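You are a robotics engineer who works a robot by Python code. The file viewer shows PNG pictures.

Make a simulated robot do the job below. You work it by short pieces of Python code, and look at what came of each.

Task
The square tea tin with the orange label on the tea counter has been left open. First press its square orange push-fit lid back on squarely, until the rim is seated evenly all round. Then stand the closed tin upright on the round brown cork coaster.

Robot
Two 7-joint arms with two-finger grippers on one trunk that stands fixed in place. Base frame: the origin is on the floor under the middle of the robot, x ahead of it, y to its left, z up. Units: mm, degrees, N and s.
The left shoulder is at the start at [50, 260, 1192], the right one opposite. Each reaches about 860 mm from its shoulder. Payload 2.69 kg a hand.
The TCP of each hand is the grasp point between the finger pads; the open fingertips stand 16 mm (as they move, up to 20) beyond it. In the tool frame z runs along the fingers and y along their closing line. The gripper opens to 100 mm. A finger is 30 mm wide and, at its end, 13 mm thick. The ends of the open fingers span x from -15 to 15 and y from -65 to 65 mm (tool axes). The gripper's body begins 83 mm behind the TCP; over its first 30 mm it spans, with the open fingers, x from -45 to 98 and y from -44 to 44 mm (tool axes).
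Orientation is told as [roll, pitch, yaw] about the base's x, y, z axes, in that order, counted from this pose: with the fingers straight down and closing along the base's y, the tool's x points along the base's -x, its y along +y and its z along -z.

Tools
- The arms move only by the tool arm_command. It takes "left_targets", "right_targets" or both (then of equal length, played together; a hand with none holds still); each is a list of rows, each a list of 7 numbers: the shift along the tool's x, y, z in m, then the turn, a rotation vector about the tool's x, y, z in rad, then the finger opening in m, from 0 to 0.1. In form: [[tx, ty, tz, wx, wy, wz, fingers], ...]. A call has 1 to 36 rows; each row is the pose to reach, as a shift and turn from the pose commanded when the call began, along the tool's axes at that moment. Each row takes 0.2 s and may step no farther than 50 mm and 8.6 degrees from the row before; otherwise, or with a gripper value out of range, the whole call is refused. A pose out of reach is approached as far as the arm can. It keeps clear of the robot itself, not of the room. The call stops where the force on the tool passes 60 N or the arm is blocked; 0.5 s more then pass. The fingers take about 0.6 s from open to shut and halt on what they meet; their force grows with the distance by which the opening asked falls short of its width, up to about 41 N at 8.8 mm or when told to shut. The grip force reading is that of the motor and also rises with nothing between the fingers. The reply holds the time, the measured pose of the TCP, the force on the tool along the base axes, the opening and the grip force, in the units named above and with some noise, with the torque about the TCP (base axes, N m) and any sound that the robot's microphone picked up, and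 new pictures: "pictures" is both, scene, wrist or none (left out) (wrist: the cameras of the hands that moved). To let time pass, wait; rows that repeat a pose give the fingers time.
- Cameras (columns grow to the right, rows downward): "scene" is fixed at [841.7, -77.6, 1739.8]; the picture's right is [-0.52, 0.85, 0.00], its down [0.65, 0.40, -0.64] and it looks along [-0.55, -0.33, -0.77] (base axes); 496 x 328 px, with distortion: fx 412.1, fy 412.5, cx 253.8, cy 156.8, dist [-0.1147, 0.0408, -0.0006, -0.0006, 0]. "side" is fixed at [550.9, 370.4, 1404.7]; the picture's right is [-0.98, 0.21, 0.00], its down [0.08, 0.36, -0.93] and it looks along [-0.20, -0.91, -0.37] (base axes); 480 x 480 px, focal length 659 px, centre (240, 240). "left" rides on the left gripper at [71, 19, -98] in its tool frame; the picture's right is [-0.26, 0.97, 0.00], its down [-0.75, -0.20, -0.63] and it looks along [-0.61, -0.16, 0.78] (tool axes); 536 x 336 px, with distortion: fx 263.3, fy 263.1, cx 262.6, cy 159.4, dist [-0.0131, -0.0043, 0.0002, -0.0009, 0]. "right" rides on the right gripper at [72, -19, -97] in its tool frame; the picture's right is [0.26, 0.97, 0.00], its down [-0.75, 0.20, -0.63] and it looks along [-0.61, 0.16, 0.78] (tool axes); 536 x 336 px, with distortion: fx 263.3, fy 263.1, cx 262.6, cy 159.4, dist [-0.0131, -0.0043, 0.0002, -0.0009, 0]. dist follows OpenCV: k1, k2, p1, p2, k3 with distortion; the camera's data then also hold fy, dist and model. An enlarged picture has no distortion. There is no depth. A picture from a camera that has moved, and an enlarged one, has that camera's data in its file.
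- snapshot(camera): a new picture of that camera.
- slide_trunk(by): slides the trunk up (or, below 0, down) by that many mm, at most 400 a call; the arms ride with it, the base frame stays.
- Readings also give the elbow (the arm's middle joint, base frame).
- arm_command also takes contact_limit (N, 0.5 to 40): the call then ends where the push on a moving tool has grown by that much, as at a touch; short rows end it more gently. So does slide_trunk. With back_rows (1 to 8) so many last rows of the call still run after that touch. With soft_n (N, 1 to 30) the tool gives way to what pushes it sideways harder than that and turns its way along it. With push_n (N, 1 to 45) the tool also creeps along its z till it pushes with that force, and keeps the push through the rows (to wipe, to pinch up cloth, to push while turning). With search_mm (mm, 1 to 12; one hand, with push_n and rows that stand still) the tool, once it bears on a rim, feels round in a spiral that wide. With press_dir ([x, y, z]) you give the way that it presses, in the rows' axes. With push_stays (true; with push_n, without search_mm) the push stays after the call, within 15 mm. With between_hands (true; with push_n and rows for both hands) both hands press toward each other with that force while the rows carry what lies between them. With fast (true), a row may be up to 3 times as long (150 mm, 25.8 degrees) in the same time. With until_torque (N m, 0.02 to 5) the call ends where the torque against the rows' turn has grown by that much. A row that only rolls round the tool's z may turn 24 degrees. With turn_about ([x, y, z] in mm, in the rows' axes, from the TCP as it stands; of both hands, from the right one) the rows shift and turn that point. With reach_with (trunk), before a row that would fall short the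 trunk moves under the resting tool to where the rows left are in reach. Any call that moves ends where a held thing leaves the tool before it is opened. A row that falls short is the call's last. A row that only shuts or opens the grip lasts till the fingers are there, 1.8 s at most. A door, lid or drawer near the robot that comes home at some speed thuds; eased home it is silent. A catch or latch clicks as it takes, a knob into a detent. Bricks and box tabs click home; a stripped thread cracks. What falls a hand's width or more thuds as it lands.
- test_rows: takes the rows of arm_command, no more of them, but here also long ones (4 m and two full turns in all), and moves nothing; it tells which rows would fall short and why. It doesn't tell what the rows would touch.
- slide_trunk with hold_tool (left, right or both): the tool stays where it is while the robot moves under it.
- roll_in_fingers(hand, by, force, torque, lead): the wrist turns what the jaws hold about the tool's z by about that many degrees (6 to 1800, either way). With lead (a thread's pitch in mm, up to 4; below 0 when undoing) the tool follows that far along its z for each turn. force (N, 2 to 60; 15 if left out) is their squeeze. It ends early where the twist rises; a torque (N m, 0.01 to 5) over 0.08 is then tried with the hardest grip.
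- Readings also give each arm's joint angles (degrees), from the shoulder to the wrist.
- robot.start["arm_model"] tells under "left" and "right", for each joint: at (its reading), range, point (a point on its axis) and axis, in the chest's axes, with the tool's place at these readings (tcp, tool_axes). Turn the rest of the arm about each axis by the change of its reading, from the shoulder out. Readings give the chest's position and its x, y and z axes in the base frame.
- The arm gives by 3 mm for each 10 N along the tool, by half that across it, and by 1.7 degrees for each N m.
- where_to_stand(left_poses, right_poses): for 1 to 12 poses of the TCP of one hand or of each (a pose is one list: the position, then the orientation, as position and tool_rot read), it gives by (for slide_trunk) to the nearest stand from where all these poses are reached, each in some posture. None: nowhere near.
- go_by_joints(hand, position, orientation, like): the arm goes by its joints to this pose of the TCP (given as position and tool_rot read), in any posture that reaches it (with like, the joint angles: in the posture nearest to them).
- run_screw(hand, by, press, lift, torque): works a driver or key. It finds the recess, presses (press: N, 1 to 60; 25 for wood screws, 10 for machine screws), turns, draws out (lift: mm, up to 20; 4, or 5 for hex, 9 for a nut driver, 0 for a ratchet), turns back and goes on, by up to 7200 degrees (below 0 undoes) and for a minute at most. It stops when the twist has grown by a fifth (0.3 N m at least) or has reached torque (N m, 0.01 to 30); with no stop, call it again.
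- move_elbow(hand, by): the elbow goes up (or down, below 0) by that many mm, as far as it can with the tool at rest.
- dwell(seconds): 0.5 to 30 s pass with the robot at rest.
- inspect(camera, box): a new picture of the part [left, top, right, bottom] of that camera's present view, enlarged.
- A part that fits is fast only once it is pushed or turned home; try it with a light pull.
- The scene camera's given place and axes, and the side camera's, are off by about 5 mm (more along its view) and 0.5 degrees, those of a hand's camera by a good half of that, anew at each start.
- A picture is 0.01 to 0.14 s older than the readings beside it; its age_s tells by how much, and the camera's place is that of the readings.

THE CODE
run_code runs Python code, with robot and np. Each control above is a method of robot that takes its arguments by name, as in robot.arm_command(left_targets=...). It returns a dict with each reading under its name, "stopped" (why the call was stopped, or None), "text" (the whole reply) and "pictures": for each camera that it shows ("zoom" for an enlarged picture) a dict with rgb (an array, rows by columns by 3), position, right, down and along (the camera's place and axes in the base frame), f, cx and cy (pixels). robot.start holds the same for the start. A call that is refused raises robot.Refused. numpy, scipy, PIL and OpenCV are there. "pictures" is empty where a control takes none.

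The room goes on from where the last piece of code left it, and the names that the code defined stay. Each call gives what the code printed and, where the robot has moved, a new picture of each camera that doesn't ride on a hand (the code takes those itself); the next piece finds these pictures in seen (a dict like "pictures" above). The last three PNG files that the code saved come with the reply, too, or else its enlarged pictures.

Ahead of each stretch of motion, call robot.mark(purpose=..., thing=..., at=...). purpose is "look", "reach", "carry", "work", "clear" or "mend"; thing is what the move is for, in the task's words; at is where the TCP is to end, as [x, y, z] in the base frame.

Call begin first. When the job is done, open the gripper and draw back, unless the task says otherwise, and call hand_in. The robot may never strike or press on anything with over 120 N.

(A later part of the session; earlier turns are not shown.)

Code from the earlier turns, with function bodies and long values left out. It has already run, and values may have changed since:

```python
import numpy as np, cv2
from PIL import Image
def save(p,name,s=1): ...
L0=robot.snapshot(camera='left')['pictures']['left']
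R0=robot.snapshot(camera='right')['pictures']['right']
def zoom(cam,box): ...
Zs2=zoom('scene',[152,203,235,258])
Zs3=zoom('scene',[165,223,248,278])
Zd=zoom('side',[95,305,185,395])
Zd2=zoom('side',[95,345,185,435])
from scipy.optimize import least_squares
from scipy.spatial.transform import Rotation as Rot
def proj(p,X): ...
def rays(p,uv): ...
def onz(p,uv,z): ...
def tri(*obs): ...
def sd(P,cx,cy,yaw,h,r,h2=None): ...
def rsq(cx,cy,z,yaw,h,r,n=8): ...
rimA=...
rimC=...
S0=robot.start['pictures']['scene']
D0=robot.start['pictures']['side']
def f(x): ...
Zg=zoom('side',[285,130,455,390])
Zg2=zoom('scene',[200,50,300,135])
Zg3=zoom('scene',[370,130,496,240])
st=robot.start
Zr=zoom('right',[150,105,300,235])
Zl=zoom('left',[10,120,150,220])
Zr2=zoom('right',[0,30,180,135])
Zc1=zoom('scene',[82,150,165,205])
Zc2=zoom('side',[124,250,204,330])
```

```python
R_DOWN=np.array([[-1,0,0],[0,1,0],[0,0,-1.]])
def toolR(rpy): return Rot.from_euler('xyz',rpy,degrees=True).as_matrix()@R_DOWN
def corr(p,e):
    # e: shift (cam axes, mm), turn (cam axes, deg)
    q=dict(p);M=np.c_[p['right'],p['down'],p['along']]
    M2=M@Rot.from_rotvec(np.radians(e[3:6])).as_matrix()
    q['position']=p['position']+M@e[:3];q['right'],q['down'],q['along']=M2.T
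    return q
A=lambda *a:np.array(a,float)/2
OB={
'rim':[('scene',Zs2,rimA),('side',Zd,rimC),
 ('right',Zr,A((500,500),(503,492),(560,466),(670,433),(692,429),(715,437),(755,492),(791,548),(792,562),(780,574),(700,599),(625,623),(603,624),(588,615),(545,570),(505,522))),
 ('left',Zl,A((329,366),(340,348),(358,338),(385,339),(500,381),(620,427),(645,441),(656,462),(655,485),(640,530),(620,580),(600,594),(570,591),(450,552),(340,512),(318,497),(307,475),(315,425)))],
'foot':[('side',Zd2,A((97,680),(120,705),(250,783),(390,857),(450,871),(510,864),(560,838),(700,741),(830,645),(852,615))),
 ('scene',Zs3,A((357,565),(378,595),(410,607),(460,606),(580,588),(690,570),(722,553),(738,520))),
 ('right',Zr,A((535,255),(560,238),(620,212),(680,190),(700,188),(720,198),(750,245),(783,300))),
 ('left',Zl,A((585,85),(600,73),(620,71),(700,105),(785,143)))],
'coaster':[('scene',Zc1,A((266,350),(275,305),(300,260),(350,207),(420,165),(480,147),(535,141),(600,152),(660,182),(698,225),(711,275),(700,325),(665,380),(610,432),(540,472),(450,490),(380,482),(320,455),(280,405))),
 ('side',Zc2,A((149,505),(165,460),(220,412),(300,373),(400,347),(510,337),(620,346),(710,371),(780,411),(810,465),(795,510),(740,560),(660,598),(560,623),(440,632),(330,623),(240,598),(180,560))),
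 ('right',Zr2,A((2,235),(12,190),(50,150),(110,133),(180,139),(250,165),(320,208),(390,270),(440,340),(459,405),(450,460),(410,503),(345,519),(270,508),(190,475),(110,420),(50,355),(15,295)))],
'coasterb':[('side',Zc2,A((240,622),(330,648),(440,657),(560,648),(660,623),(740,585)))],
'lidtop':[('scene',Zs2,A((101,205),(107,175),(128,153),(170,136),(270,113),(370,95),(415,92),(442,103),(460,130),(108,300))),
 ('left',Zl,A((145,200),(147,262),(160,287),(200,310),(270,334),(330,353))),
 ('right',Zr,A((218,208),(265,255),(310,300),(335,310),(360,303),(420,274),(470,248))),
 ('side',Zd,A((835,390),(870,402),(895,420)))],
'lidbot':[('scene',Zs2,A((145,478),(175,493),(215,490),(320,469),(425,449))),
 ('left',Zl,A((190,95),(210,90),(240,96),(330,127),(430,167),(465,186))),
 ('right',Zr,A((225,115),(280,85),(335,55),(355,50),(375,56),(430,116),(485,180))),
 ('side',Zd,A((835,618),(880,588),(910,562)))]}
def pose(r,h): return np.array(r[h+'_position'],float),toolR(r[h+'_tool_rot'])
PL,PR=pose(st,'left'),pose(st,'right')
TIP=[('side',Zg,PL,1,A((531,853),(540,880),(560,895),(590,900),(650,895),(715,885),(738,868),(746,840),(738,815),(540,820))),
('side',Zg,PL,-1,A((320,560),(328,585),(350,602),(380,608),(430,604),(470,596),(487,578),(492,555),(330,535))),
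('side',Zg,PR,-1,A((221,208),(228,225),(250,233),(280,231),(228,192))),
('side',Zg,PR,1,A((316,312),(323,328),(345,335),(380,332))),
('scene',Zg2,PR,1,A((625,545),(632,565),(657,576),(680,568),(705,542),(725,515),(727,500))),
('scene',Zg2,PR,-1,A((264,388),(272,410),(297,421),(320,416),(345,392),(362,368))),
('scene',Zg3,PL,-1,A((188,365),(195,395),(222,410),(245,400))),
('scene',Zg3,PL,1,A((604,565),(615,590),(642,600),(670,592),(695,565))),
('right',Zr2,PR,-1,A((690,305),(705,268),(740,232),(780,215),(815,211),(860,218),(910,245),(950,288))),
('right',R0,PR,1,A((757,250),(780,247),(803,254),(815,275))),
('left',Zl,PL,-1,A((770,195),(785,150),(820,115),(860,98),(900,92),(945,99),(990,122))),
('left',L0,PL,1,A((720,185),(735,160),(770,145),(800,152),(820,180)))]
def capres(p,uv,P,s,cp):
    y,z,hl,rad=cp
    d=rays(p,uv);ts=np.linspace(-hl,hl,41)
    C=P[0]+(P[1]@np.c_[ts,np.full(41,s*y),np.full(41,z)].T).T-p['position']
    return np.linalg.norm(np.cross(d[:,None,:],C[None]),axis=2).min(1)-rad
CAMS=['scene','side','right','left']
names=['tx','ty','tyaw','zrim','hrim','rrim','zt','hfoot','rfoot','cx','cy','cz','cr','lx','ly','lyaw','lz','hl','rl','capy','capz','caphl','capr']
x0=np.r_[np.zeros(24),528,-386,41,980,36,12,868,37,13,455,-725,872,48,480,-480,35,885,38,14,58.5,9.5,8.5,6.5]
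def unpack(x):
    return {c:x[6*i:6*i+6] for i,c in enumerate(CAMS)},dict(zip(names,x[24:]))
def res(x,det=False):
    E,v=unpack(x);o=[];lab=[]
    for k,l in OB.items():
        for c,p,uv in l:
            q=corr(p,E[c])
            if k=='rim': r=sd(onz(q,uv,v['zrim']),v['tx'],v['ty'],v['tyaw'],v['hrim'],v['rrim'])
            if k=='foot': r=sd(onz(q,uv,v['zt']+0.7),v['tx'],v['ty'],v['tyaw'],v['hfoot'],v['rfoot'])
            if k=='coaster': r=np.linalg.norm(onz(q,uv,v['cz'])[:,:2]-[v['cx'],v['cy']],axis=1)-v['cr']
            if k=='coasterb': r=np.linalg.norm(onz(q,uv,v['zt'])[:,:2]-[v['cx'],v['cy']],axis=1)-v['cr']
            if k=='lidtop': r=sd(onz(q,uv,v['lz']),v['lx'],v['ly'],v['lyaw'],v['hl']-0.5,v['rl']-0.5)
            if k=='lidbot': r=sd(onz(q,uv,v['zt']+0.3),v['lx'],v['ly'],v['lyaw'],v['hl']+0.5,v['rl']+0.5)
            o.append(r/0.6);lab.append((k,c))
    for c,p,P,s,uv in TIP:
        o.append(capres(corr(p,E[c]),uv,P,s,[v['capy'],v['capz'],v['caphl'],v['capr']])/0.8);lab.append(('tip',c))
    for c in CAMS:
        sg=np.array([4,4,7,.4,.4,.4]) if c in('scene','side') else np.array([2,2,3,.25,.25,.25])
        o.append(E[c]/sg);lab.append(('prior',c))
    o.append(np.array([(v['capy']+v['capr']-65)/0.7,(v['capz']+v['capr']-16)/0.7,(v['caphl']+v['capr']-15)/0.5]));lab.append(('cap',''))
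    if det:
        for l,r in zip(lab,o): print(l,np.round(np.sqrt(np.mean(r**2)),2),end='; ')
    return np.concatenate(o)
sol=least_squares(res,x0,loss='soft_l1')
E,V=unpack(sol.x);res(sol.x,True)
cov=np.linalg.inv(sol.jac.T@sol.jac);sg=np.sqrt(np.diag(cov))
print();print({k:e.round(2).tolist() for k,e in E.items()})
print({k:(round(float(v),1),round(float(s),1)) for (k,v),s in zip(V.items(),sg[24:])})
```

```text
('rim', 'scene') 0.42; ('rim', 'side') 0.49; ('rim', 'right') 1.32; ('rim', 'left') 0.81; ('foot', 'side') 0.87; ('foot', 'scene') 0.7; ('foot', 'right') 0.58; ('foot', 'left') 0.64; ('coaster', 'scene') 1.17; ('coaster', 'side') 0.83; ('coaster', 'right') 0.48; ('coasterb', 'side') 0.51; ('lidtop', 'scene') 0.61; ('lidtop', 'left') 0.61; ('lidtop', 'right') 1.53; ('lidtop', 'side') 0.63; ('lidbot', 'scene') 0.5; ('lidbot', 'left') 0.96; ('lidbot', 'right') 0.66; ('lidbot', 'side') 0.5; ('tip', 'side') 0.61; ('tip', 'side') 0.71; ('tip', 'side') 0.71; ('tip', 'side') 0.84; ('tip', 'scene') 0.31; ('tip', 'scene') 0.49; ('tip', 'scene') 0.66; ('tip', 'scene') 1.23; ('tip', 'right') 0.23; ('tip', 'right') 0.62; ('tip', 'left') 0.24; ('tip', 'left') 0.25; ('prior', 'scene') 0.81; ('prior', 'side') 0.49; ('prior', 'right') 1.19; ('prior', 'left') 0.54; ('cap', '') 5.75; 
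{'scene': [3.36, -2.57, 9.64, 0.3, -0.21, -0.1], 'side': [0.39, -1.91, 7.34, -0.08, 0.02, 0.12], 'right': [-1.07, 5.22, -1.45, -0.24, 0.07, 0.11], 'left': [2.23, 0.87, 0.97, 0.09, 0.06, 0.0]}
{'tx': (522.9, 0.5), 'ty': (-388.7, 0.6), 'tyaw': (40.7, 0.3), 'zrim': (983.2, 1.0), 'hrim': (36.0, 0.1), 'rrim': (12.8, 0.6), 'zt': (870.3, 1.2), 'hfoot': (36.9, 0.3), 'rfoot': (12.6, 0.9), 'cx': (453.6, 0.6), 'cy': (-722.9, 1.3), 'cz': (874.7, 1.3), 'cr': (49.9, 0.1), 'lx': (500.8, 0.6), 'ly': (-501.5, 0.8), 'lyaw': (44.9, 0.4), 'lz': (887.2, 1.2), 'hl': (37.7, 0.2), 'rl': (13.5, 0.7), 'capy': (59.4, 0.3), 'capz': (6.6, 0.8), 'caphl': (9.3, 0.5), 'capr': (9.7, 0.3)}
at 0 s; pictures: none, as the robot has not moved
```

```python
_res=res
def res(x,det=False):
    r=_res(x,det);E,v=unpack(x)
    r[-3]=(v['capy']-v['capr']-50)/1.0; r[-1]=0
    return r
sol=least_squares(res,sol.x,loss='soft_l1')
E,V=unpack(sol.x)
print({k:e.round(2).tolist() for k,e in E.items()})
print({k:round(float(v),1) for k,v in V.items()})
Sc,Dc=corr(S0,E['scene']),corr(D0,E['side'])
print('bottle cap',tri((Sc,(124.5,234.5)),(Dc,(33,241))))
print('sugar knob',tri((Sc,(51.5,164)),(Dc,(101,228))))
print('kettle knob',tri((Sc,(108,39)),(Dc,(256,135))))
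print('counter edge',onz(Sc,[(196,62),(258,318),(25,90)],870))
def rows_to(P0,R0_,poses,grips):
    out=[]
    for (P,R),g in zip(poses,grips):
        out.append([*(R0_.T@(np.array(P)-P0)/1000),*Rot.from_matrix(R0_.T@R).as_rotvec(),g/1000])
    return [[float(a) for a in r] for r in out]
for yaw in(-45,45,-135):
    ps=[([501,-501,1030],toolR([0,0,yaw])),([501,-501,889],toolR([0,0,yaw])),([501,-501,1020],toolR([0,0,yaw])),([523,-389,1020],toolR([0,0,yaw-4])),([523,-389,945],toolR([0,0,yaw-4])),([454,-723,990],toolR([0,0,yaw-4])),([454,-723,950],toolR([0,0,yaw-4]))]
    print(yaw,robot.test_rows(right_targets=rows_to(*PR,ps,[90]*7))['text'])
```

```text
{'scene': [3.42, -2.58, 9.48, 0.29, -0.21, -0.1], 'side': [0.3, -1.93, 7.02, -0.08, 0.03, 0.11], 'right': [-1.13, 5.11, -1.54, -0.25, 0.07, 0.11], 'left': [2.17, 0.81, 0.77, 0.09, 0.08, -0.01]}
{'tx': 523.0, 'ty': -388.8, 'tyaw': 40.7, 'zrim': 983.1, 'hrim': 36.1, 'rrim': 12.8, 'zt': 870.1, 'hfoot': 36.9, 'rfoot': 12.6, 'cx': 453.7, 'cy': -723.1, 'cz': 874.5, 'cr': 49.9, 'lx': 500.9, 'ly': -501.6, 'lyaw': 44.9, 'lz': 887.0, 'hl': 37.7, 'rl': 13.5, 'capy': 59.5, 'capz': 6.5, 'caphl': 9.4, 'capr': 9.8}
bottle cap (array([ 642.60076071, -470.42643331, 1085.63362531]), [0.4794659263903095, 0.4794659263905673])
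sugar knob (array([ 557.31232354, -841.04869237,  960.03277732]), [0.2159977502882543, 0.2159977502881377])
kettle knob (array([ 236.76707348, -907.10575136, 1110.6587585 ]), [2.3780470018274733, 2.378047001827402])
counter edge [[  -51.61296691  -856.97687688   870.        ]
 [  581.46904764  -224.56343122   870.        ]
 [  358.40906958 -1264.06292672   870.        ]]
-45 every row is in reach
45 right hand would fall short: row 1, 2, 3, 4, 5, 6, 7 (row 1: joint 7 at its end (1 is at the shoulder); short by 143.0 mm and 25.0 degrees; another posture of the arm reaches the last pose; with reach_with the robot looks for a place from which the rows are in reach)
-135 every row is in reach
at 0 s; pictures: scene, side
```

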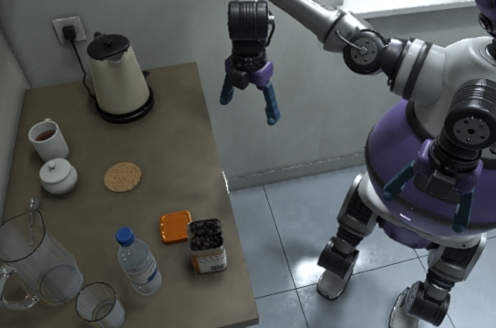

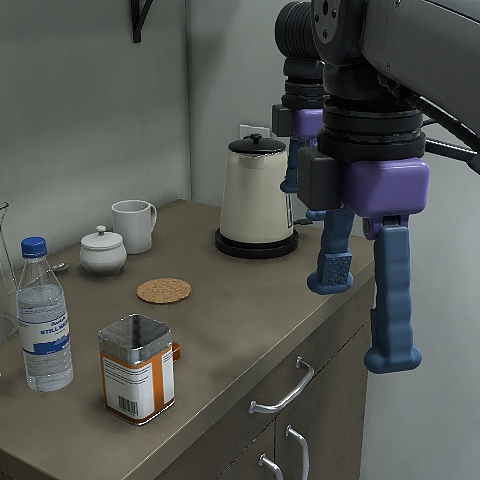

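```python
from scipy.spatial.transform import Slerp
CMD={'P':PR[0].copy(),'R':PR[1].copy(),'g':100.}
def bez(ps,t):
    ps=[np.array(p,float) for p in ps]
    while len(ps)>1: ps=[a*(1-t)+b*t for a,b in zip(ps[:-1],ps[1:])]
    return ps[0]
def plan(ctrl,R1=None,g1=None,n=None,step=36,turn_by=1.0,turn_from=0.0,g_from=0.0,g_by=1.0):
    P0,R0_,g0=CMD['P'],CMD['R'],CMD['g']
    R1=R0_ if R1 is None else R1; g1=g0 if g1 is None else g1
    ts=np.linspace(0,1,400);C=np.array([bez([P0]+list(ctrl),t) for t in ts])
    s=np.r_[0,np.cumsum(np.linalg.norm(np.diff(C,axis=0),axis=1))]
    ang=np.degrees(np.linalg.norm(Rot.from_matrix(R0_.T@R1).as_rotvec()))
    if n is None: n=int(max(2,np.ceil(s[-1]*1.5/step),np.ceil(ang*1.5/7.5/(turn_by-turn_from))))
    sl=Slerp([0,1],Rot.from_matrix([R0_,R1]));poses=[];gr=[]
    sm=lambda u:(lambda u:3*u*u-2*u**3)(min(1,max(0,u)))
    for i in range(1,n+1):
        u=i/n;t=np.interp(sm(u)*s[-1],s,ts) if s[-1]>1e-6 else 1
        poses.append((bez([P0]+list(ctrl),t),sl(sm((u-turn_from)/(turn_by-turn_from))).as_matrix()));gr.append(g0+(g1-g0)*sm((u-g_from)/(g_by-g_from)))
    return poses,gr
def show(r):
    print('stopped:',r['stopped'],'|',{k[6:]:r[k] for k in r if k.startswith('right_')})
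def go(poses,gr,**kw):
    rows=rows_to(CMD['P'],CMD['R'],poses,gr)
    r=robot.arm_command(right_targets=rows,**kw)
    if r['stopped'] is None and 'push_n' not in kw:
        CMD.update(P=np.array(poses[-1][0],float),R=poses[-1][1],g=gr[-1])
    else:
        P,R=pose(r,'right');CMD.update(P=P,R=R,g=gr[-1])
    print(r['text']);return r
ps,gr=plan([(400,-485,1130),(501,-502,1090),(500.9,-501.6,940)],toolR([0,0,-45.1]),92,turn_by=0.8)
print(len(ps),[p[0].round().tolist() for p in ps])
robot.mark(purpose='reach',thing='square orange push-fit lid',at=[501,-502,891])
r1=go(ps,gr,pictures='wrist')
W1=r1['pictures']['right']
def overlay(p,curves,name,s=2):
    im=np.array(Image.fromarray(p['rgb']).resize((p['rgb'].shape[1]*s,p['rgb'].shape[0]*s),Image.LANCZOS))
    for C,col in curves:
        uv=(proj(p,C)*s*16).round().astype(np.int32)
        cv2.polylines(im,[uv],True,col,1,cv2.LINE_AA,4)
    Image.fromarray(im).save(name)
cur=[(rsq(V['lx'],V['ly'],V['lz'],V['lyaw'],V['hl']-.5,V['rl']),(0,255,0)),(rsq(V['lx'],V['ly'],V['zt'],V['lyaw'],V['hl']+.5,V['rl']),(0,255,255)),(rsq(V['tx'],V['ty'],V['zrim'],V['tyaw'],V['hrim'],V['rrim']),(255,0,0))]
overlay(corr(W1,E['right']),cur,'a.png')
```

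```text
15 [[291.0, -427.0, 1139.0], [302.0, -433.0, 1138.0], [319.0, -441.0, 1136.0], [341.0, -451.0, 1132.0], [367.0, -462.0, 1126.0], [395.0, -473.0, 1116.0], [424.0, -482.0, 1101.0], [450.0, -490.0, 1081.0], [471.0, -495.0, 1055.0], [486.0, -499.0, 1027.0], [495.0, -501.0, 1000.0], [499.0, -501.0, 976.0], [500.0, -502.0, 957.0], [501.0, -502.0, 944.0], [501.0, -502.0, 940.0]]
time_s: 3.6
left_position: [375.3, -32.0, 1182.8]
left_tool_rot: [-0.1, 0.0, 0.0]
left_contact_force: [0.2, -0.5, 0.5]
left_wrist_torque: [0.02, 0.03, 0.01]
left_gripper_width: 100.2
left_finger_force: 0.0
left_joint angles: [114.2, 7.4, -82.3, 92.4, -65.3, 99.0, -91.3]
left_elbow: [350.6, 282.7, 1326.8]
right_position: [498.9, -501.2, 939.8]
right_tool_rot: [0.0, -0.3, -44.9]
right_contact_force: [0.7, 0.4, -0.7]
right_wrist_torque: [0.0, -0.03, -0.02]
right_gripper_width: 92.5
right_finger_force: 0.1
right_joint angles: [-52.0, 126.4, 20.7, 83.6, -60.3, 58.8, -127.1]
right_elbow: [219.5, -521.6, 1301.8]
right joints allow a turn about the tool's z of: [320.0, -50.0]
trunk travel left (down, up): [-250.0, 73.0]
chest position: [-0.6, 0.3, 1192.2]
chest axes: [[1.0, 0.0, 0.0], [0.0, 1.0, 0.0], [0.0, 0.0, 1.0]]
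at 4 s; pictures: scene, side, a.png
```

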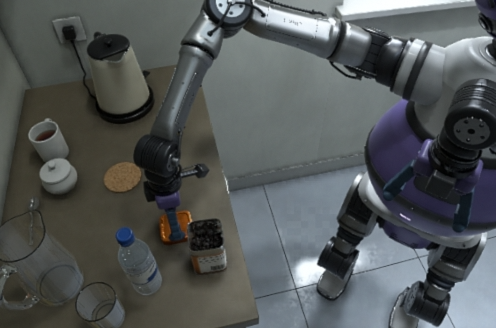

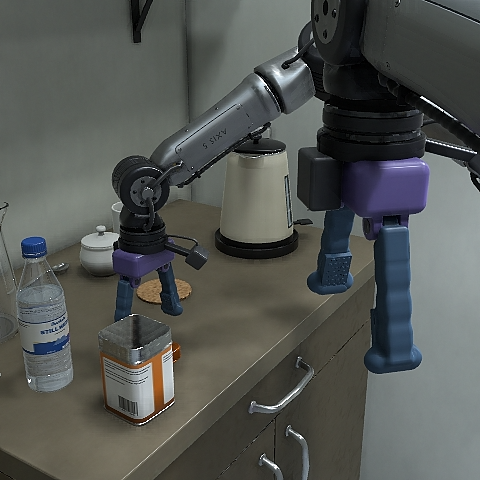

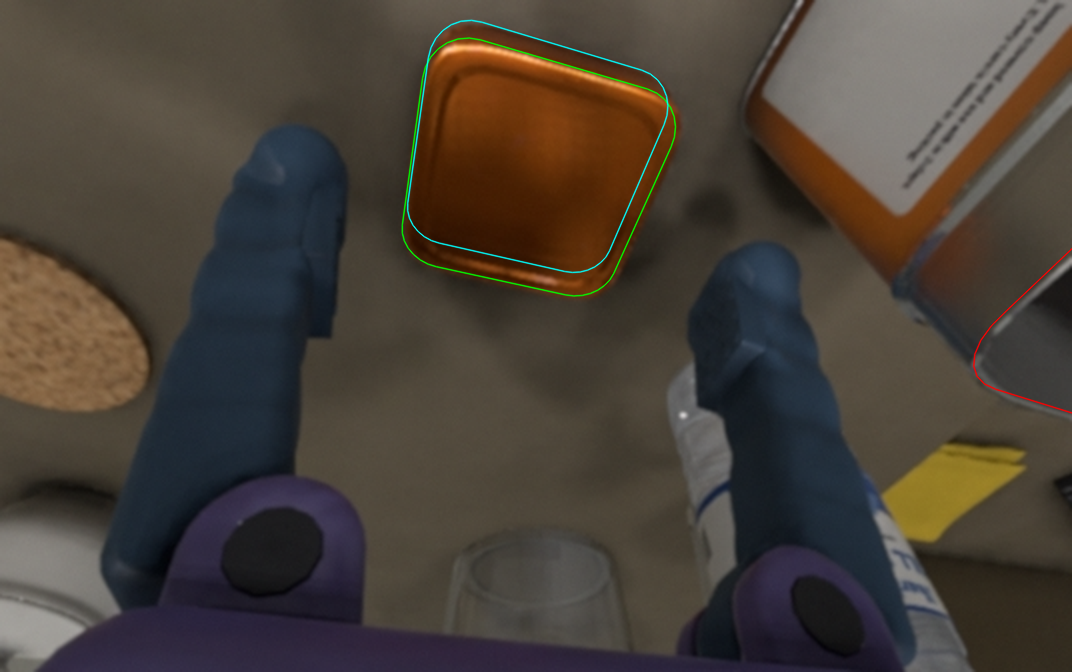

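```python
rr=robot.inspect(camera='right',box=[170,0,380,160]);Zw=rr['pictures']['zoom']
print({k:v for k,v in rr.items() if k.startswith('right_')})
Zs4=zoom('scene',[135,190,235,280]);Zd4=zoom('side',[100,265,200,365])
save(Zw,'a.png',2);save(Zs4,'b.png',2);save(Zd4,'c.png',2)
```

```text
{}
at 4 s; pictures: a.png, b.png, c.png
```

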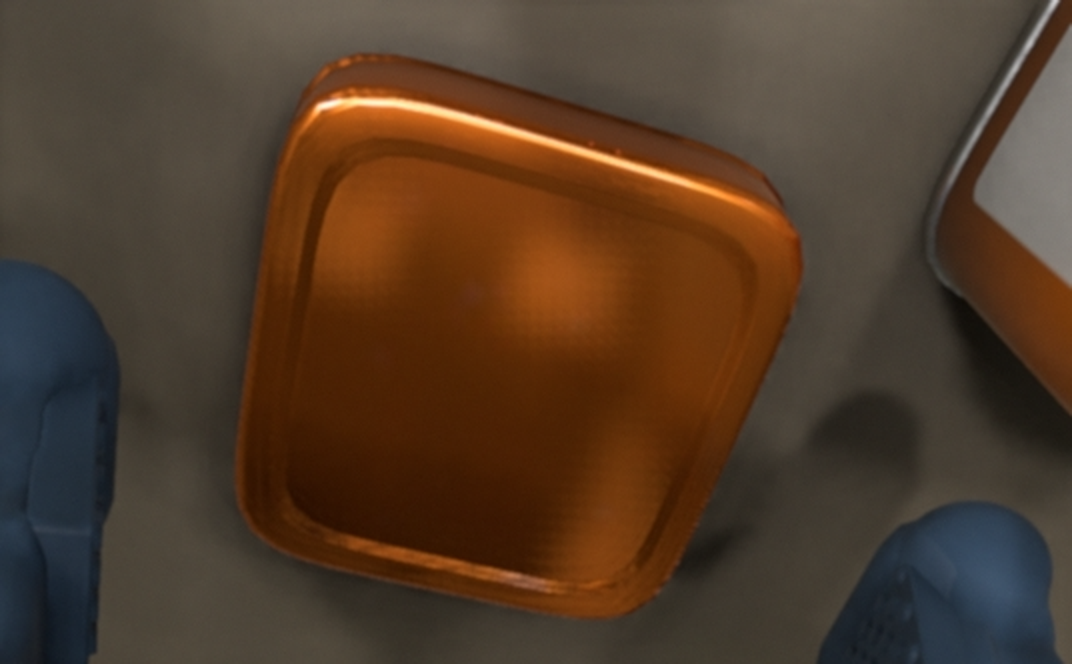

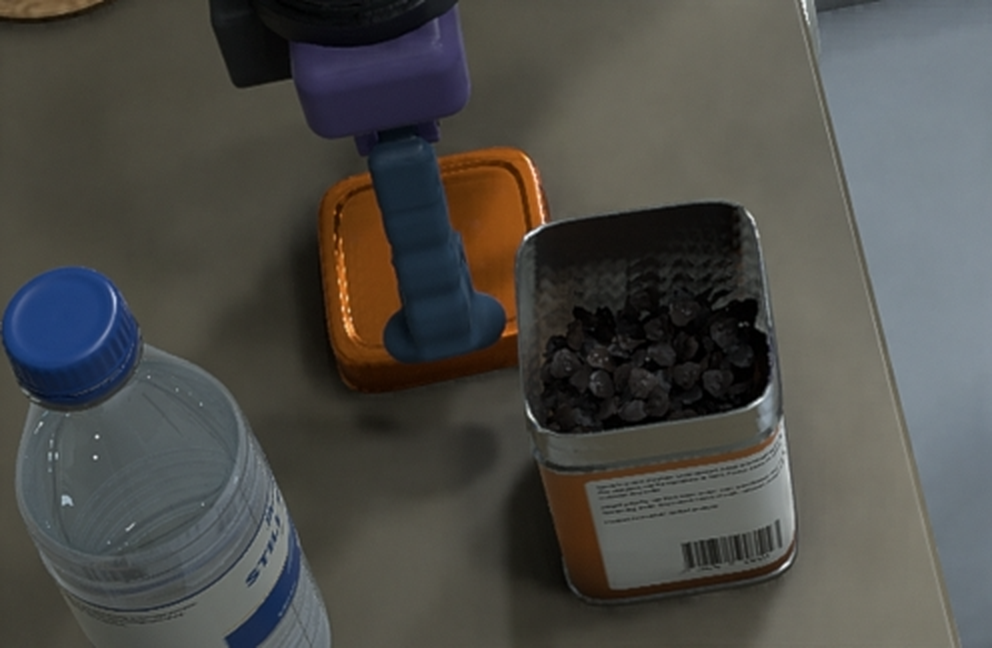

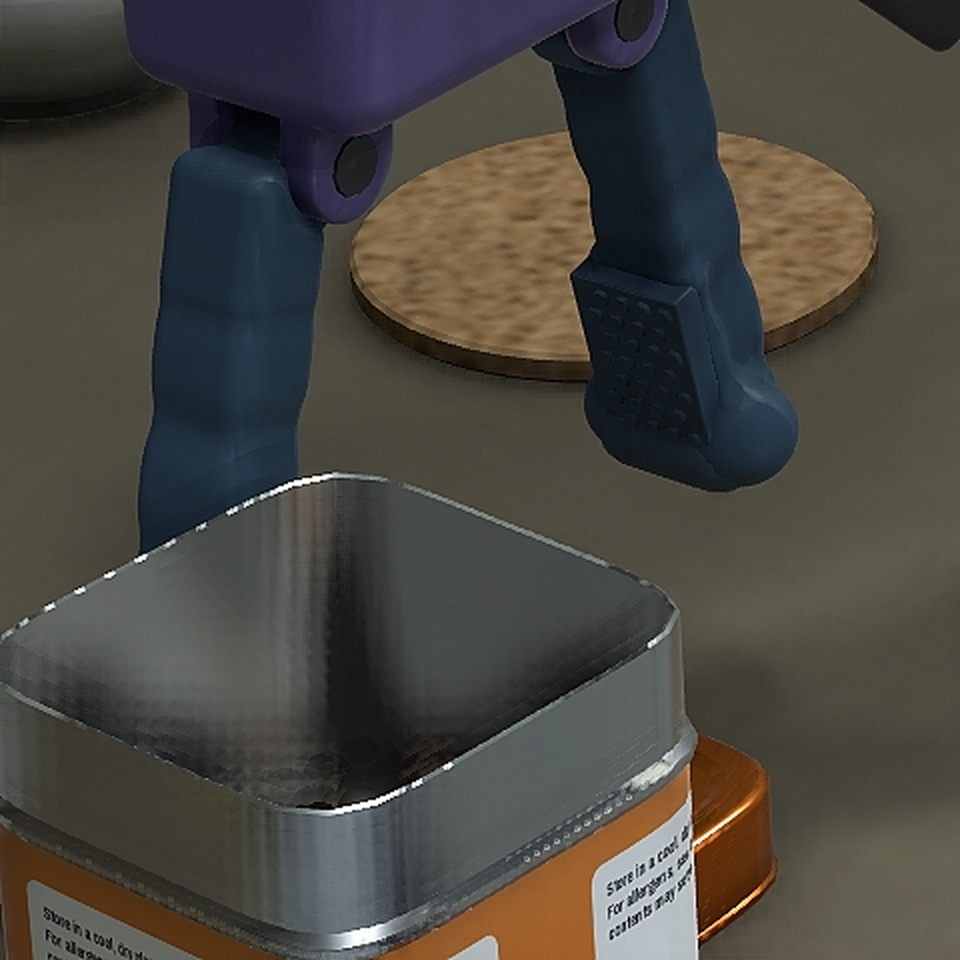

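```python
print(W1['position'],Zw['position'],W1['along'],Zw['along'])
OB['lidtop'].append(('right',Zw,A((278,170),(258,300),(238,450),(238,500),(262,540),(310,562),(450,594),(580,618),(625,613),(660,590),(690,530),(750,400),(795,295),(802,255))))
OB['lidbot'].append(('right',Zw,A((320,72),(350,56),(395,56),(480,79),(600,114),(700,143),(745,162),(770,185))))
OB['foot'].append(('right',Zw,A((1046,5),(990,92),(940,180),(926,230),(930,265))))
OB['rim'].append(('right',W1,A((972,366),(980,340),(1000,320),(1066,260),(985,387),(1020,402),(1066,416))))
P1=pose(r1,'right')
TIP2=[('scene',Zs4,P1,1,A((383,335),(390,354),(410,363),(450,358),(485,346),(502,330),(503,308),(490,295))),
('side',Zd4,P1,-1,A((584,405),(592,432),(620,462),(680,485),(725,492),(765,483),(792,455),(798,425))),
('right',Zw,P1,-1,A((10,260),(50,268),(85,295),(108,335))),
('right',Zw,P1,1,A((935,511),(975,502),(1015,512),(1043,540),(1052,575)))]
def res2(x,det=False):
    E,v=unpack(x);o=[res(x,det)]
    for c,p,P,s,uv in TIP2:
        r=capres(corr(p,E[c]),uv,P,s,[v['capy']-3.8,v['capz']+1.2,v['caphl'],v['capr']])/0.8;o.append(r)
        if det: print(c,r.round(1))
    return np.concatenate(o)
sol=least_squares(res2,sol.x,loss='soft_l1')
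E,V=unpack(sol.x);res2(sol.x,True)
print({k:e.round(2).tolist() for k,e in E.items()})
print({k:round(float(v),1) for k,v in V.items()})
```

```text
[ 434.7 -463.9 1036.3] [ 434.7 -463.9 1036.3] [ 0.5479 -0.3168 -0.7742] [ 0.5479 -0.3168 -0.7742]
('rim', 'scene') 0.45; ('rim', 'side') 0.56; ('rim', 'right') 1.31; ('rim', 'left') 0.82; ('rim', 'right') 0.61; ('foot', 'side') 0.94; ('foot', 'scene') 0.56; ('foot', 'right') 0.61; ('foot', 'left') 0.54; ('foot', 'right') 0.44; ('coaster', 'scene') 1.13; ('coaster', 'side') 0.87; ('coaster', 'right') 0.49; ('coasterb', 'side') 0.49; ('lidtop', 'scene') 0.56; ('lidtop', 'left') 0.5; ('lidtop', 'right') 1.8; ('lidtop', 'side') 0.58; ('lidtop', 'right') 0.54; ('lidbot', 'scene') 0.51; ('lidbot', 'left') 0.91; ('lidbot', 'right') 0.73; ('lidbot', 'side') 0.54; ('lidbot', 'right') 0.24; ('tip', 'side') 0.68; ('tip', 'side') 0.71; ('tip', 'side') 0.5; ('tip', 'side') 1.11; ('tip', 'scene') 0.4; ('tip', 'scene') 0.44; ('tip', 'scene') 0.56; ('tip', 'scene') 1.1; ('tip', 'right') 0.74; ('tip', 'right') 0.27; ('tip', 'left') 0.31; ('tip', 'left') 0.12; ('prior', 'scene') 0.89; ('prior', 'side') 0.5; ('prior', 'right') 1.26; ('prior', 'left') 0.51; ('cap', '') 6.02; scene [-0.7 -0.2 -0.3  0.5 -0.8 -0.1  0.1 -1. ]
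side [-0.1  0.1  1.2  1.8  0.5  0.  -0.  -0.1]
right [-0.1  0.4  0.3  0.2]
right [-1.3 -0.1  0.8  1.2  1.2]
{'scene': [4.41, -4.22, 8.89, 0.19, -0.3, 0.01], 'side': [0.85, -1.65, 7.07, -0.04, -0.03, 0.2], 'right': [-1.94, 5.02, -1.97, -0.33, 0.1, 0.03], 'left': [2.2, 0.74, 0.58, 0.04, 0.06, -0.07]}
{'tx': 523.4, 'ty': -389.3, 'tyaw': 40.6, 'zrim': 983.5, 'hrim': 36.1, 'rrim': 12.9, 'zt': 870.8, 'hfoot': 37.1, 'rfoot': 13.0, 'cx': 454.3, 'cy': -723.7, 'cz': 875.3, 'cr': 49.9, 'lx': 501.6, 'ly': -502.0, 'lyaw': 45.1, 'lz': 887.6, 'hl': 37.9, 'rl': 13.6, 'capy': 59.6, 'capz': 6.4, 'caphl': 9.2, 'capr': 9.9}
at 4 s; pictures: none, as the robot has not moved
```

```python
ps,gr=plan([(502.8,-502.2,920),(502.8,-502.2,891)],toolR([0,0.2,-45.0]),87,n=7)
robot.mark(purpose='reach',thing='square orange push-fit lid',at=[502,-502,891])
r2=go(ps,gr,contact_limit=8,pictures='wrist')
W2=r2['pictures']['right']
cur=[(rsq(V['lx'],V['ly'],V['lz'],V['lyaw'],V['hl']-.5,V['rl']),(0,255,0)),(rsq(V['lx'],V['ly'],V['zt'],V['lyaw'],V['hl']+.5,V['rl']),(0,255,255))]
overlay(corr(W2,E['right']),cur,'a.png')
save(zoom('scene',[140,198,223,260]),'b.png',2);save(zoom('left',[10,120,110,190]),'c.png',2)
```

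```text
time_s: 6.1
left_position: [375.3, -32.1, 1182.8]
left_tool_rot: [-0.1, 0.0, 0.0]
left_contact_force: [-0.3, 0.1, -0.2]
left_wrist_torque: [0.0, 0.0, 0.0]
left_gripper_width: 100.2
left_finger_force: 0.0
left_joint angles: [114.2, 7.4, -82.3, 92.5, -65.3, 99.0, -91.3]
left_elbow: [350.6, 282.7, 1326.8]
right_position: [503.2, -501.1, 891.1]
right_tool_rot: [0.0, 0.4, -44.9]
right_contact_force: [0.8, 0.6, -0.1]
right_wrist_torque: [0.02, 0.01, -0.03]
right_gripper_width: 86.8
right_finger_force: 0.1
right_joint angles: [-60.5, 127.7, 22.5, 80.0, -59.0, 53.8, -128.6]
right_elbow: [238.1, -513.8, 1278.4]
right joints allow a turn about the tool's z of: [320.0, -40.0]
trunk travel left (down, up): [-250.0, 73.0]
chest position: [-0.6, 0.2, 1192.2]
chest axes: [[1.0, 0.0, 0.0], [0.0, 1.0, 0.0001], [0.0, -0.0001, 1.0]]
at 6 s; pictures: scene, side, a.png, b.png, c.png
```

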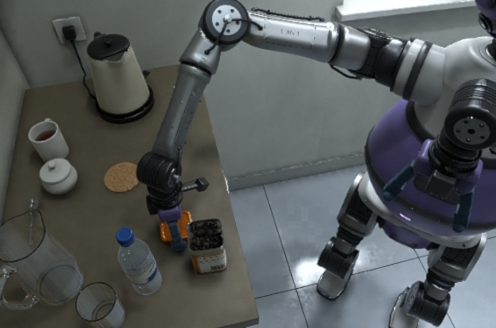

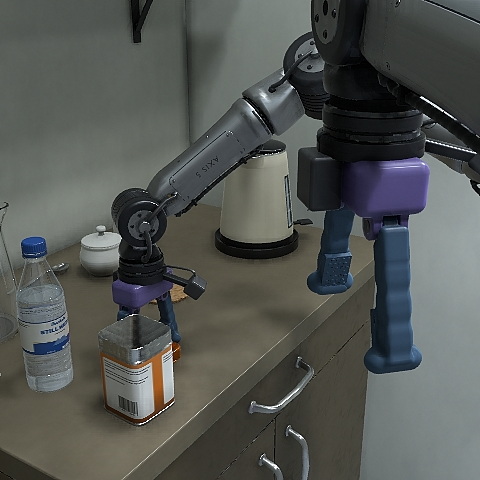

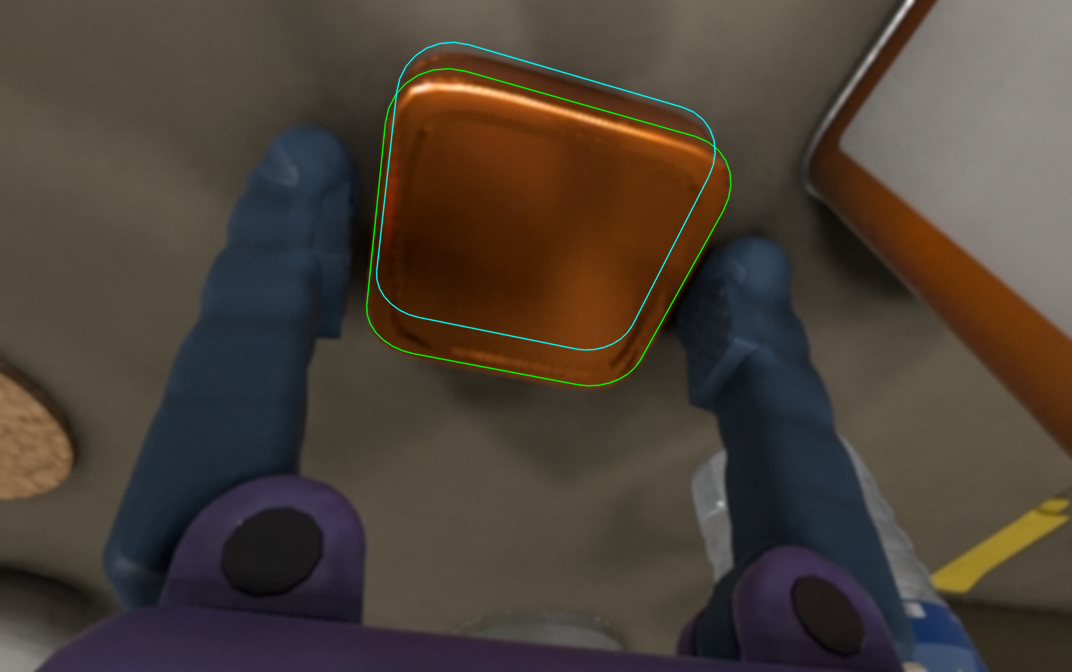

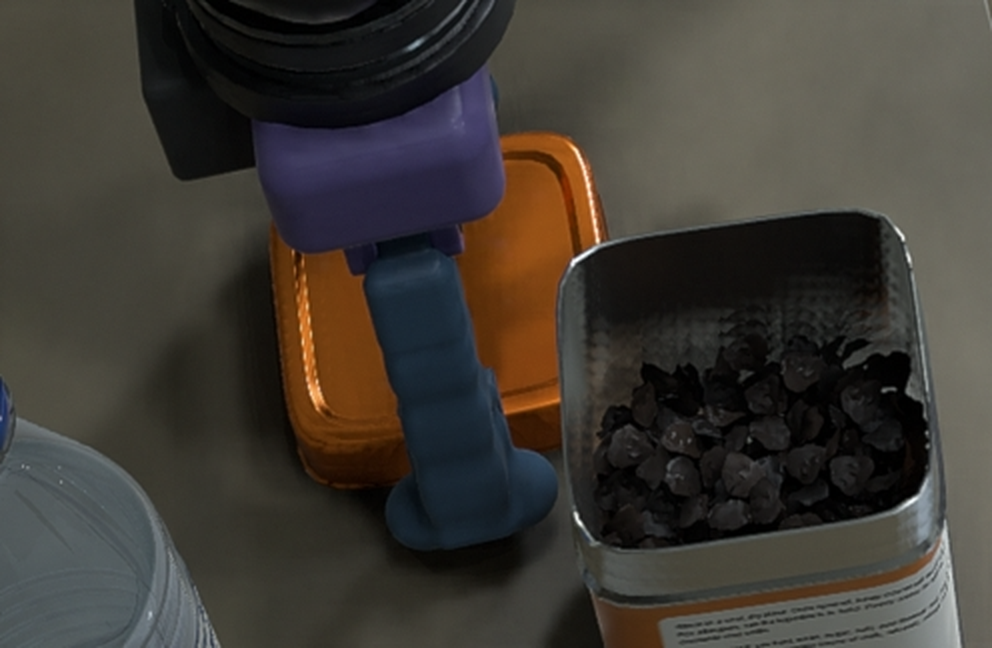

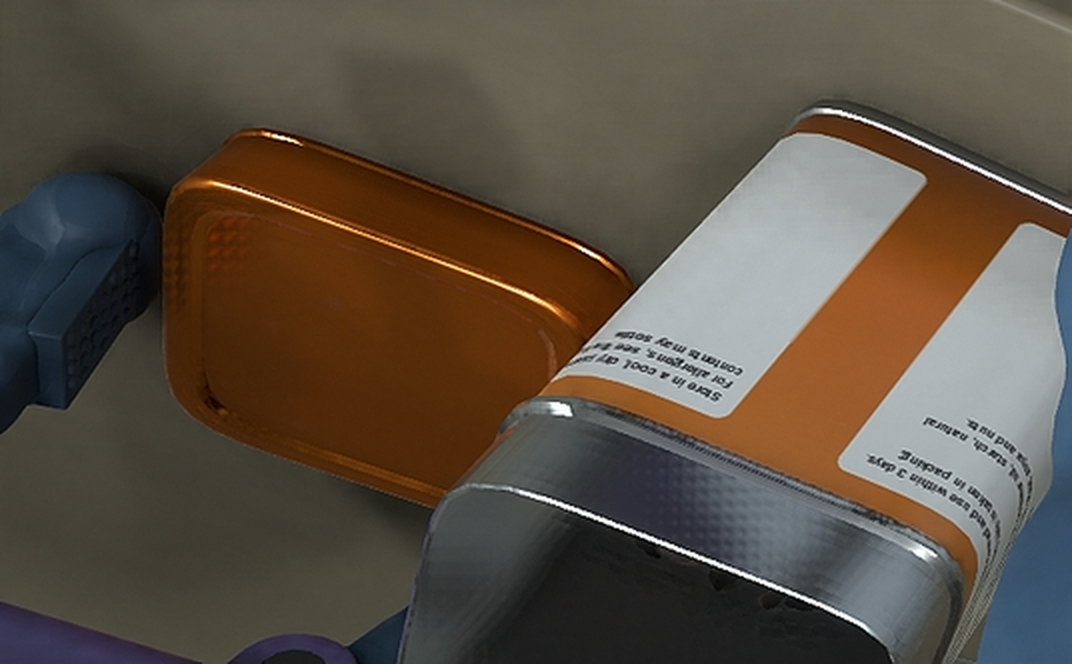

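```python
robot.mark(purpose='reach',thing='square orange push-fit lid',at=[502,-502,891])
hold=lambda n:[(CMD['P'],CMD['R'])]*n
r3=go(hold(2),[76,68],pictures='wrist')
W3=r3['pictures']['right']
overlay(corr(W3,E['right']),cur,'a.png')
save(zoom('scene',[140,198,223,260]),'b.png',2);save(zoom('left',[10,120,110,190]),'c.png',2)
```

```text
time_s: 6.9
left_position: [375.3, -32.0, 1182.8]
left_tool_rot: [-0.1, 0.0, 0.0]
left_contact_force: [0.3, 0.5, -0.6]
left_mean force: [-0.1, 0.02, -0.01]
left_wrist_torque: [-0.01, 0.01, 0.0]
left_gripper_width: 100.2
left_finger_force: 0.1
left_joint angles: [114.2, 7.4, -82.3, 92.4, -65.3, 99.0, -91.3]
left_elbow: [350.6, 282.7, 1326.8]
right_position: [503.4, -501.1, 891.1]
right_tool_rot: [0.0, 0.4, -44.9]
right_contact_force: [0.1, 0.6, -0.4]
right_mean force: [0.16, -0.13, -0.12]
right_wrist_torque: [-0.03, -0.02, 0.0]
right_gripper_width: 81.6
right_finger_force: 40.3
right_joint angles: [-60.6, 127.7, 22.5, 80.0, -59.0, 53.8, -128.6]
right_elbow: [238.1, -513.8, 1278.4]
right joints allow a turn about the tool's z of: [320.0, -40.0]
trunk travel left (down, up): [-250.0, 73.0]
chest position: [-0.6, 0.3, 1192.2]
chest axes: [[1.0, 0.0, 0.0], [0.0, 1.0, 0.0], [0.0, 0.0, 1.0]]
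at 7 s; pictures: scene, side, a.png, b.png, c.png
```

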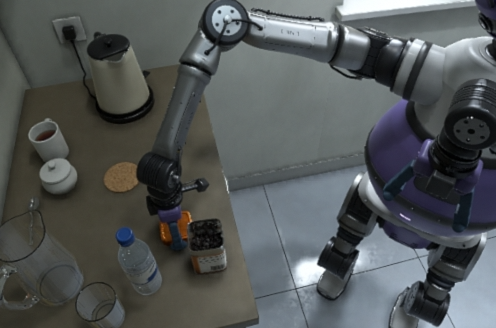

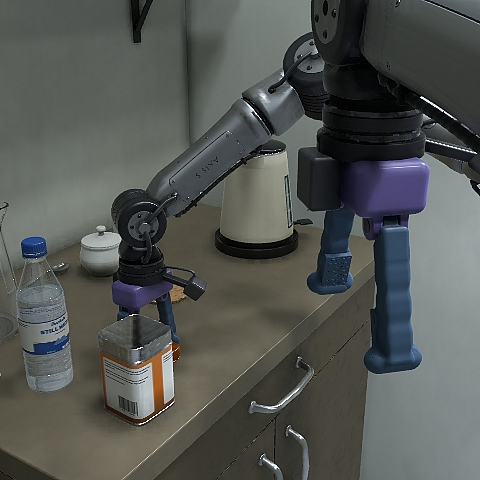

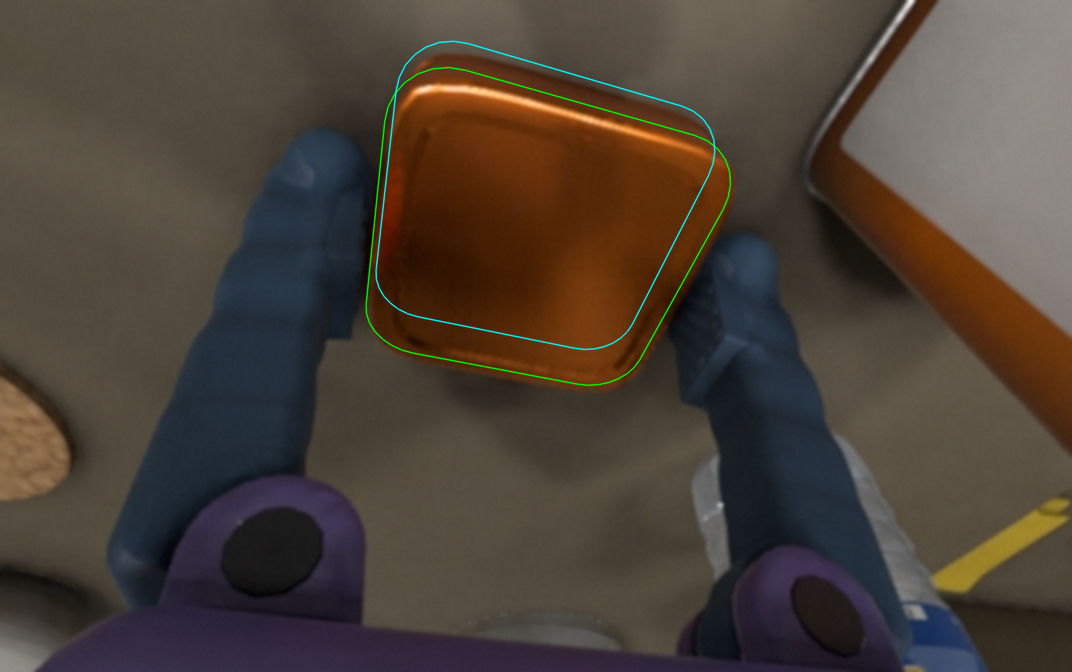

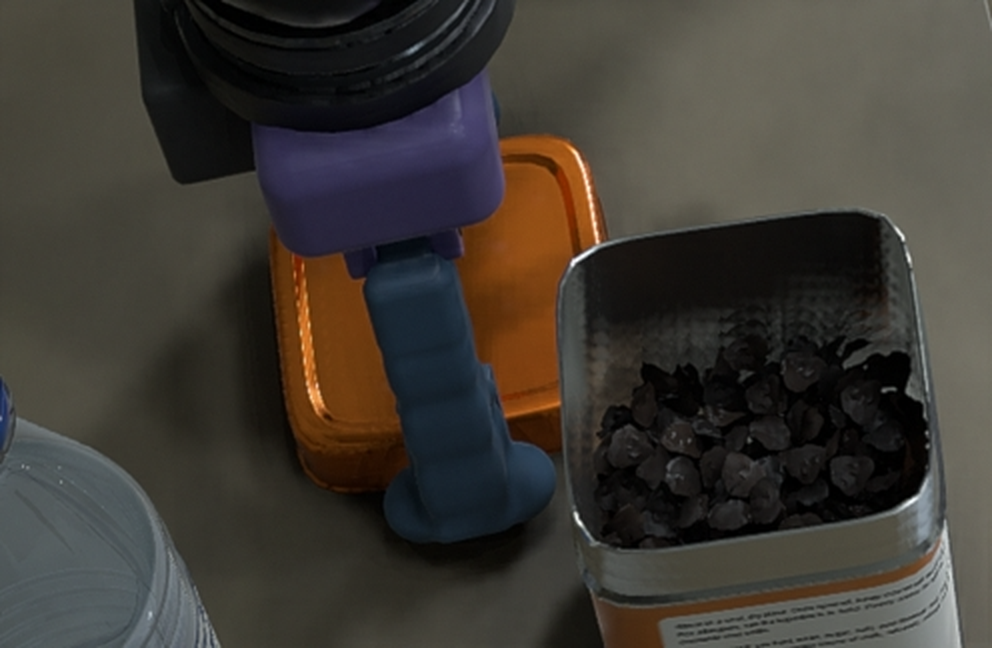

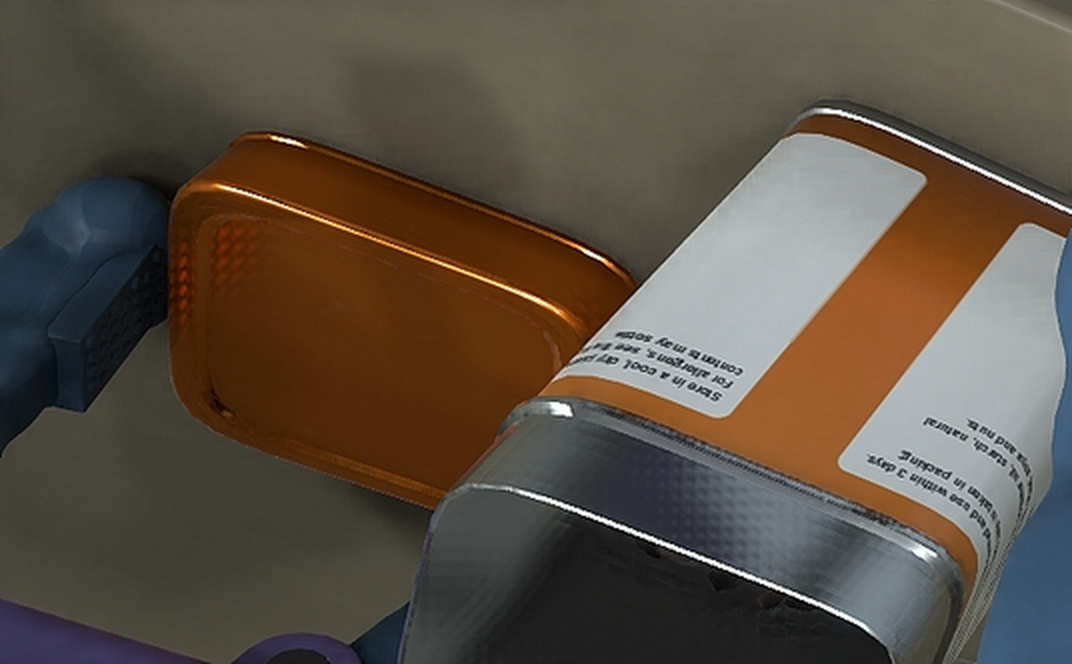

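```python
ctrl=[(502,-504,1000),(500,-508,1060),(505,-490,1065),(523.4,-389.3,1055),(523.4,-389.3,1013)]
ps,gr=plan(ctrl,toolR([0,0.2,-49.4]),n=14)
pd,_=plan(ctrl,toolR([0,0.2,-49.4]),n=60)
for P,R in pd[::3]:
    L=rsq(P[0],P[1],0,45,41,13,12); F=np.array([P+R@[x,y,0] for x in(-19,0,19) for y in(41,61)])
    print(P.round(),'lid bottom above rim',round(P[2]-21-983.5),'side gap',sd(np.r_[L,F],V['tx'],V['ty'],V['tyaw'],38,13).min().round(1))
print(max(np.linalg.norm(a[0]-b[0]) for a,b in zip(ps[:-1],ps[1:])))
```

```text
[ 503. -502.  891.] lid bottom above rim -113 side gap 11.2
[ 503. -502.  894.] lid bottom above rim -110 side gap 11.3
[ 503. -502.  901.] lid bottom above rim -103 side gap 11.4
[ 503. -503.  911.] lid bottom above rim -93 side gap 11.7
[ 503. -503.  924.] lid bottom above rim -81 side gap 12.0
[ 502. -503.  938.] lid bottom above rim -66 side gap 12.4
[ 502. -503.  955.] lid bottom above rim -49 side gap 12.7
[ 502. -503.  973.] lid bottom above rim -31 side gap 12.8
[ 502. -502.  993.] lid bottom above rim -12 side gap 12.3
[ 503. -499. 1012.] lid bottom above rim 8 side gap 10.4
[ 504. -492. 1031.] lid bottom above rim 27 side gap 6.3
[ 507. -478. 1045.] lid bottom above rim 41 side gap -5.8
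[ 510. -460. 1051.] lid bottom above rim 46 side gap -20.5
[ 514. -442. 1050.] lid bottom above rim 46 side gap -35.0
[ 517. -425. 1046.] lid bottom above rim 42 side gap -28.1
[ 519. -411. 1041.] lid bottom above rim 36 side gap -17.3
[ 521. -400. 1033.] lid bottom above rim 29 side gap -8.1
[ 523. -393. 1025.] lid bottom above rim 21 side gap -1.7
[ 523. -390. 1018.] lid bottom above rim 14 side gap 1.3
[ 523. -389. 1014.] lid bottom above rim 9 side gap 2.0
28.643888522512885
at 7 s; pictures: none, as the robot has not moved
```

```python
robot.mark(purpose='carry',thing='square orange push-fit lid',at=[523,-389,990])
r4=go(ps,gr,pictures='wrist')
W4=r4['pictures']['right']
Zs5=zoom('scene',[165,200,248,262]);Zd5=zoom('side',[92,285,182,375]);Zl5=zoom('left',[25,150,125,225])
save(Zs5,'a.png',2);save(Zd5,'b.png',2);save(Zl5,'c.png',2)
```

```text
time_s: 10.1
left_position: [375.4, -32.0, 1182.8]
left_tool_rot: [-0.1, 0.0, 0.0]
left_contact_force: [-0.4, -0.2, -0.2]
left_wrist_torque: [0.0, -0.04, -0.01]
left_gripper_width: 100.2
left_finger_force: 0.0
left_joint angles: [114.2, 7.4, -82.3, 92.5, -65.3, 99.0, -91.3]
left_elbow: [351.2, 282.4, 1331.0]
right_position: [523.9, -388.2, 1013.8]
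right_tool_rot: [0.1, 0.2, -49.2]
right_contact_force: [-0.3, -1.0, -1.0]
right_wrist_torque: [0.0, 0.02, 0.0]
right_gripper_width: 81.6
right_finger_force: 40.7
right_joint angles: [-46.3, 138.0, 25.2, 89.2, -54.1, 63.2, -110.8]
right_elbow: [242.3, -470.0, 1352.5]
right joints allow a turn about the tool's z of: [290.0, -70.0]
trunk travel left (down, up): [-250.0, 73.0]
chest position: [-0.5, 0.3, 1192.2]
chest axes: [[1.0, 0.0, -0.0001], [0.0, 1.0, 0.0], [0.0001, 0.0, 1.0]]
at 10 s; pictures: scene, side, a.png, b.png, c.png
```

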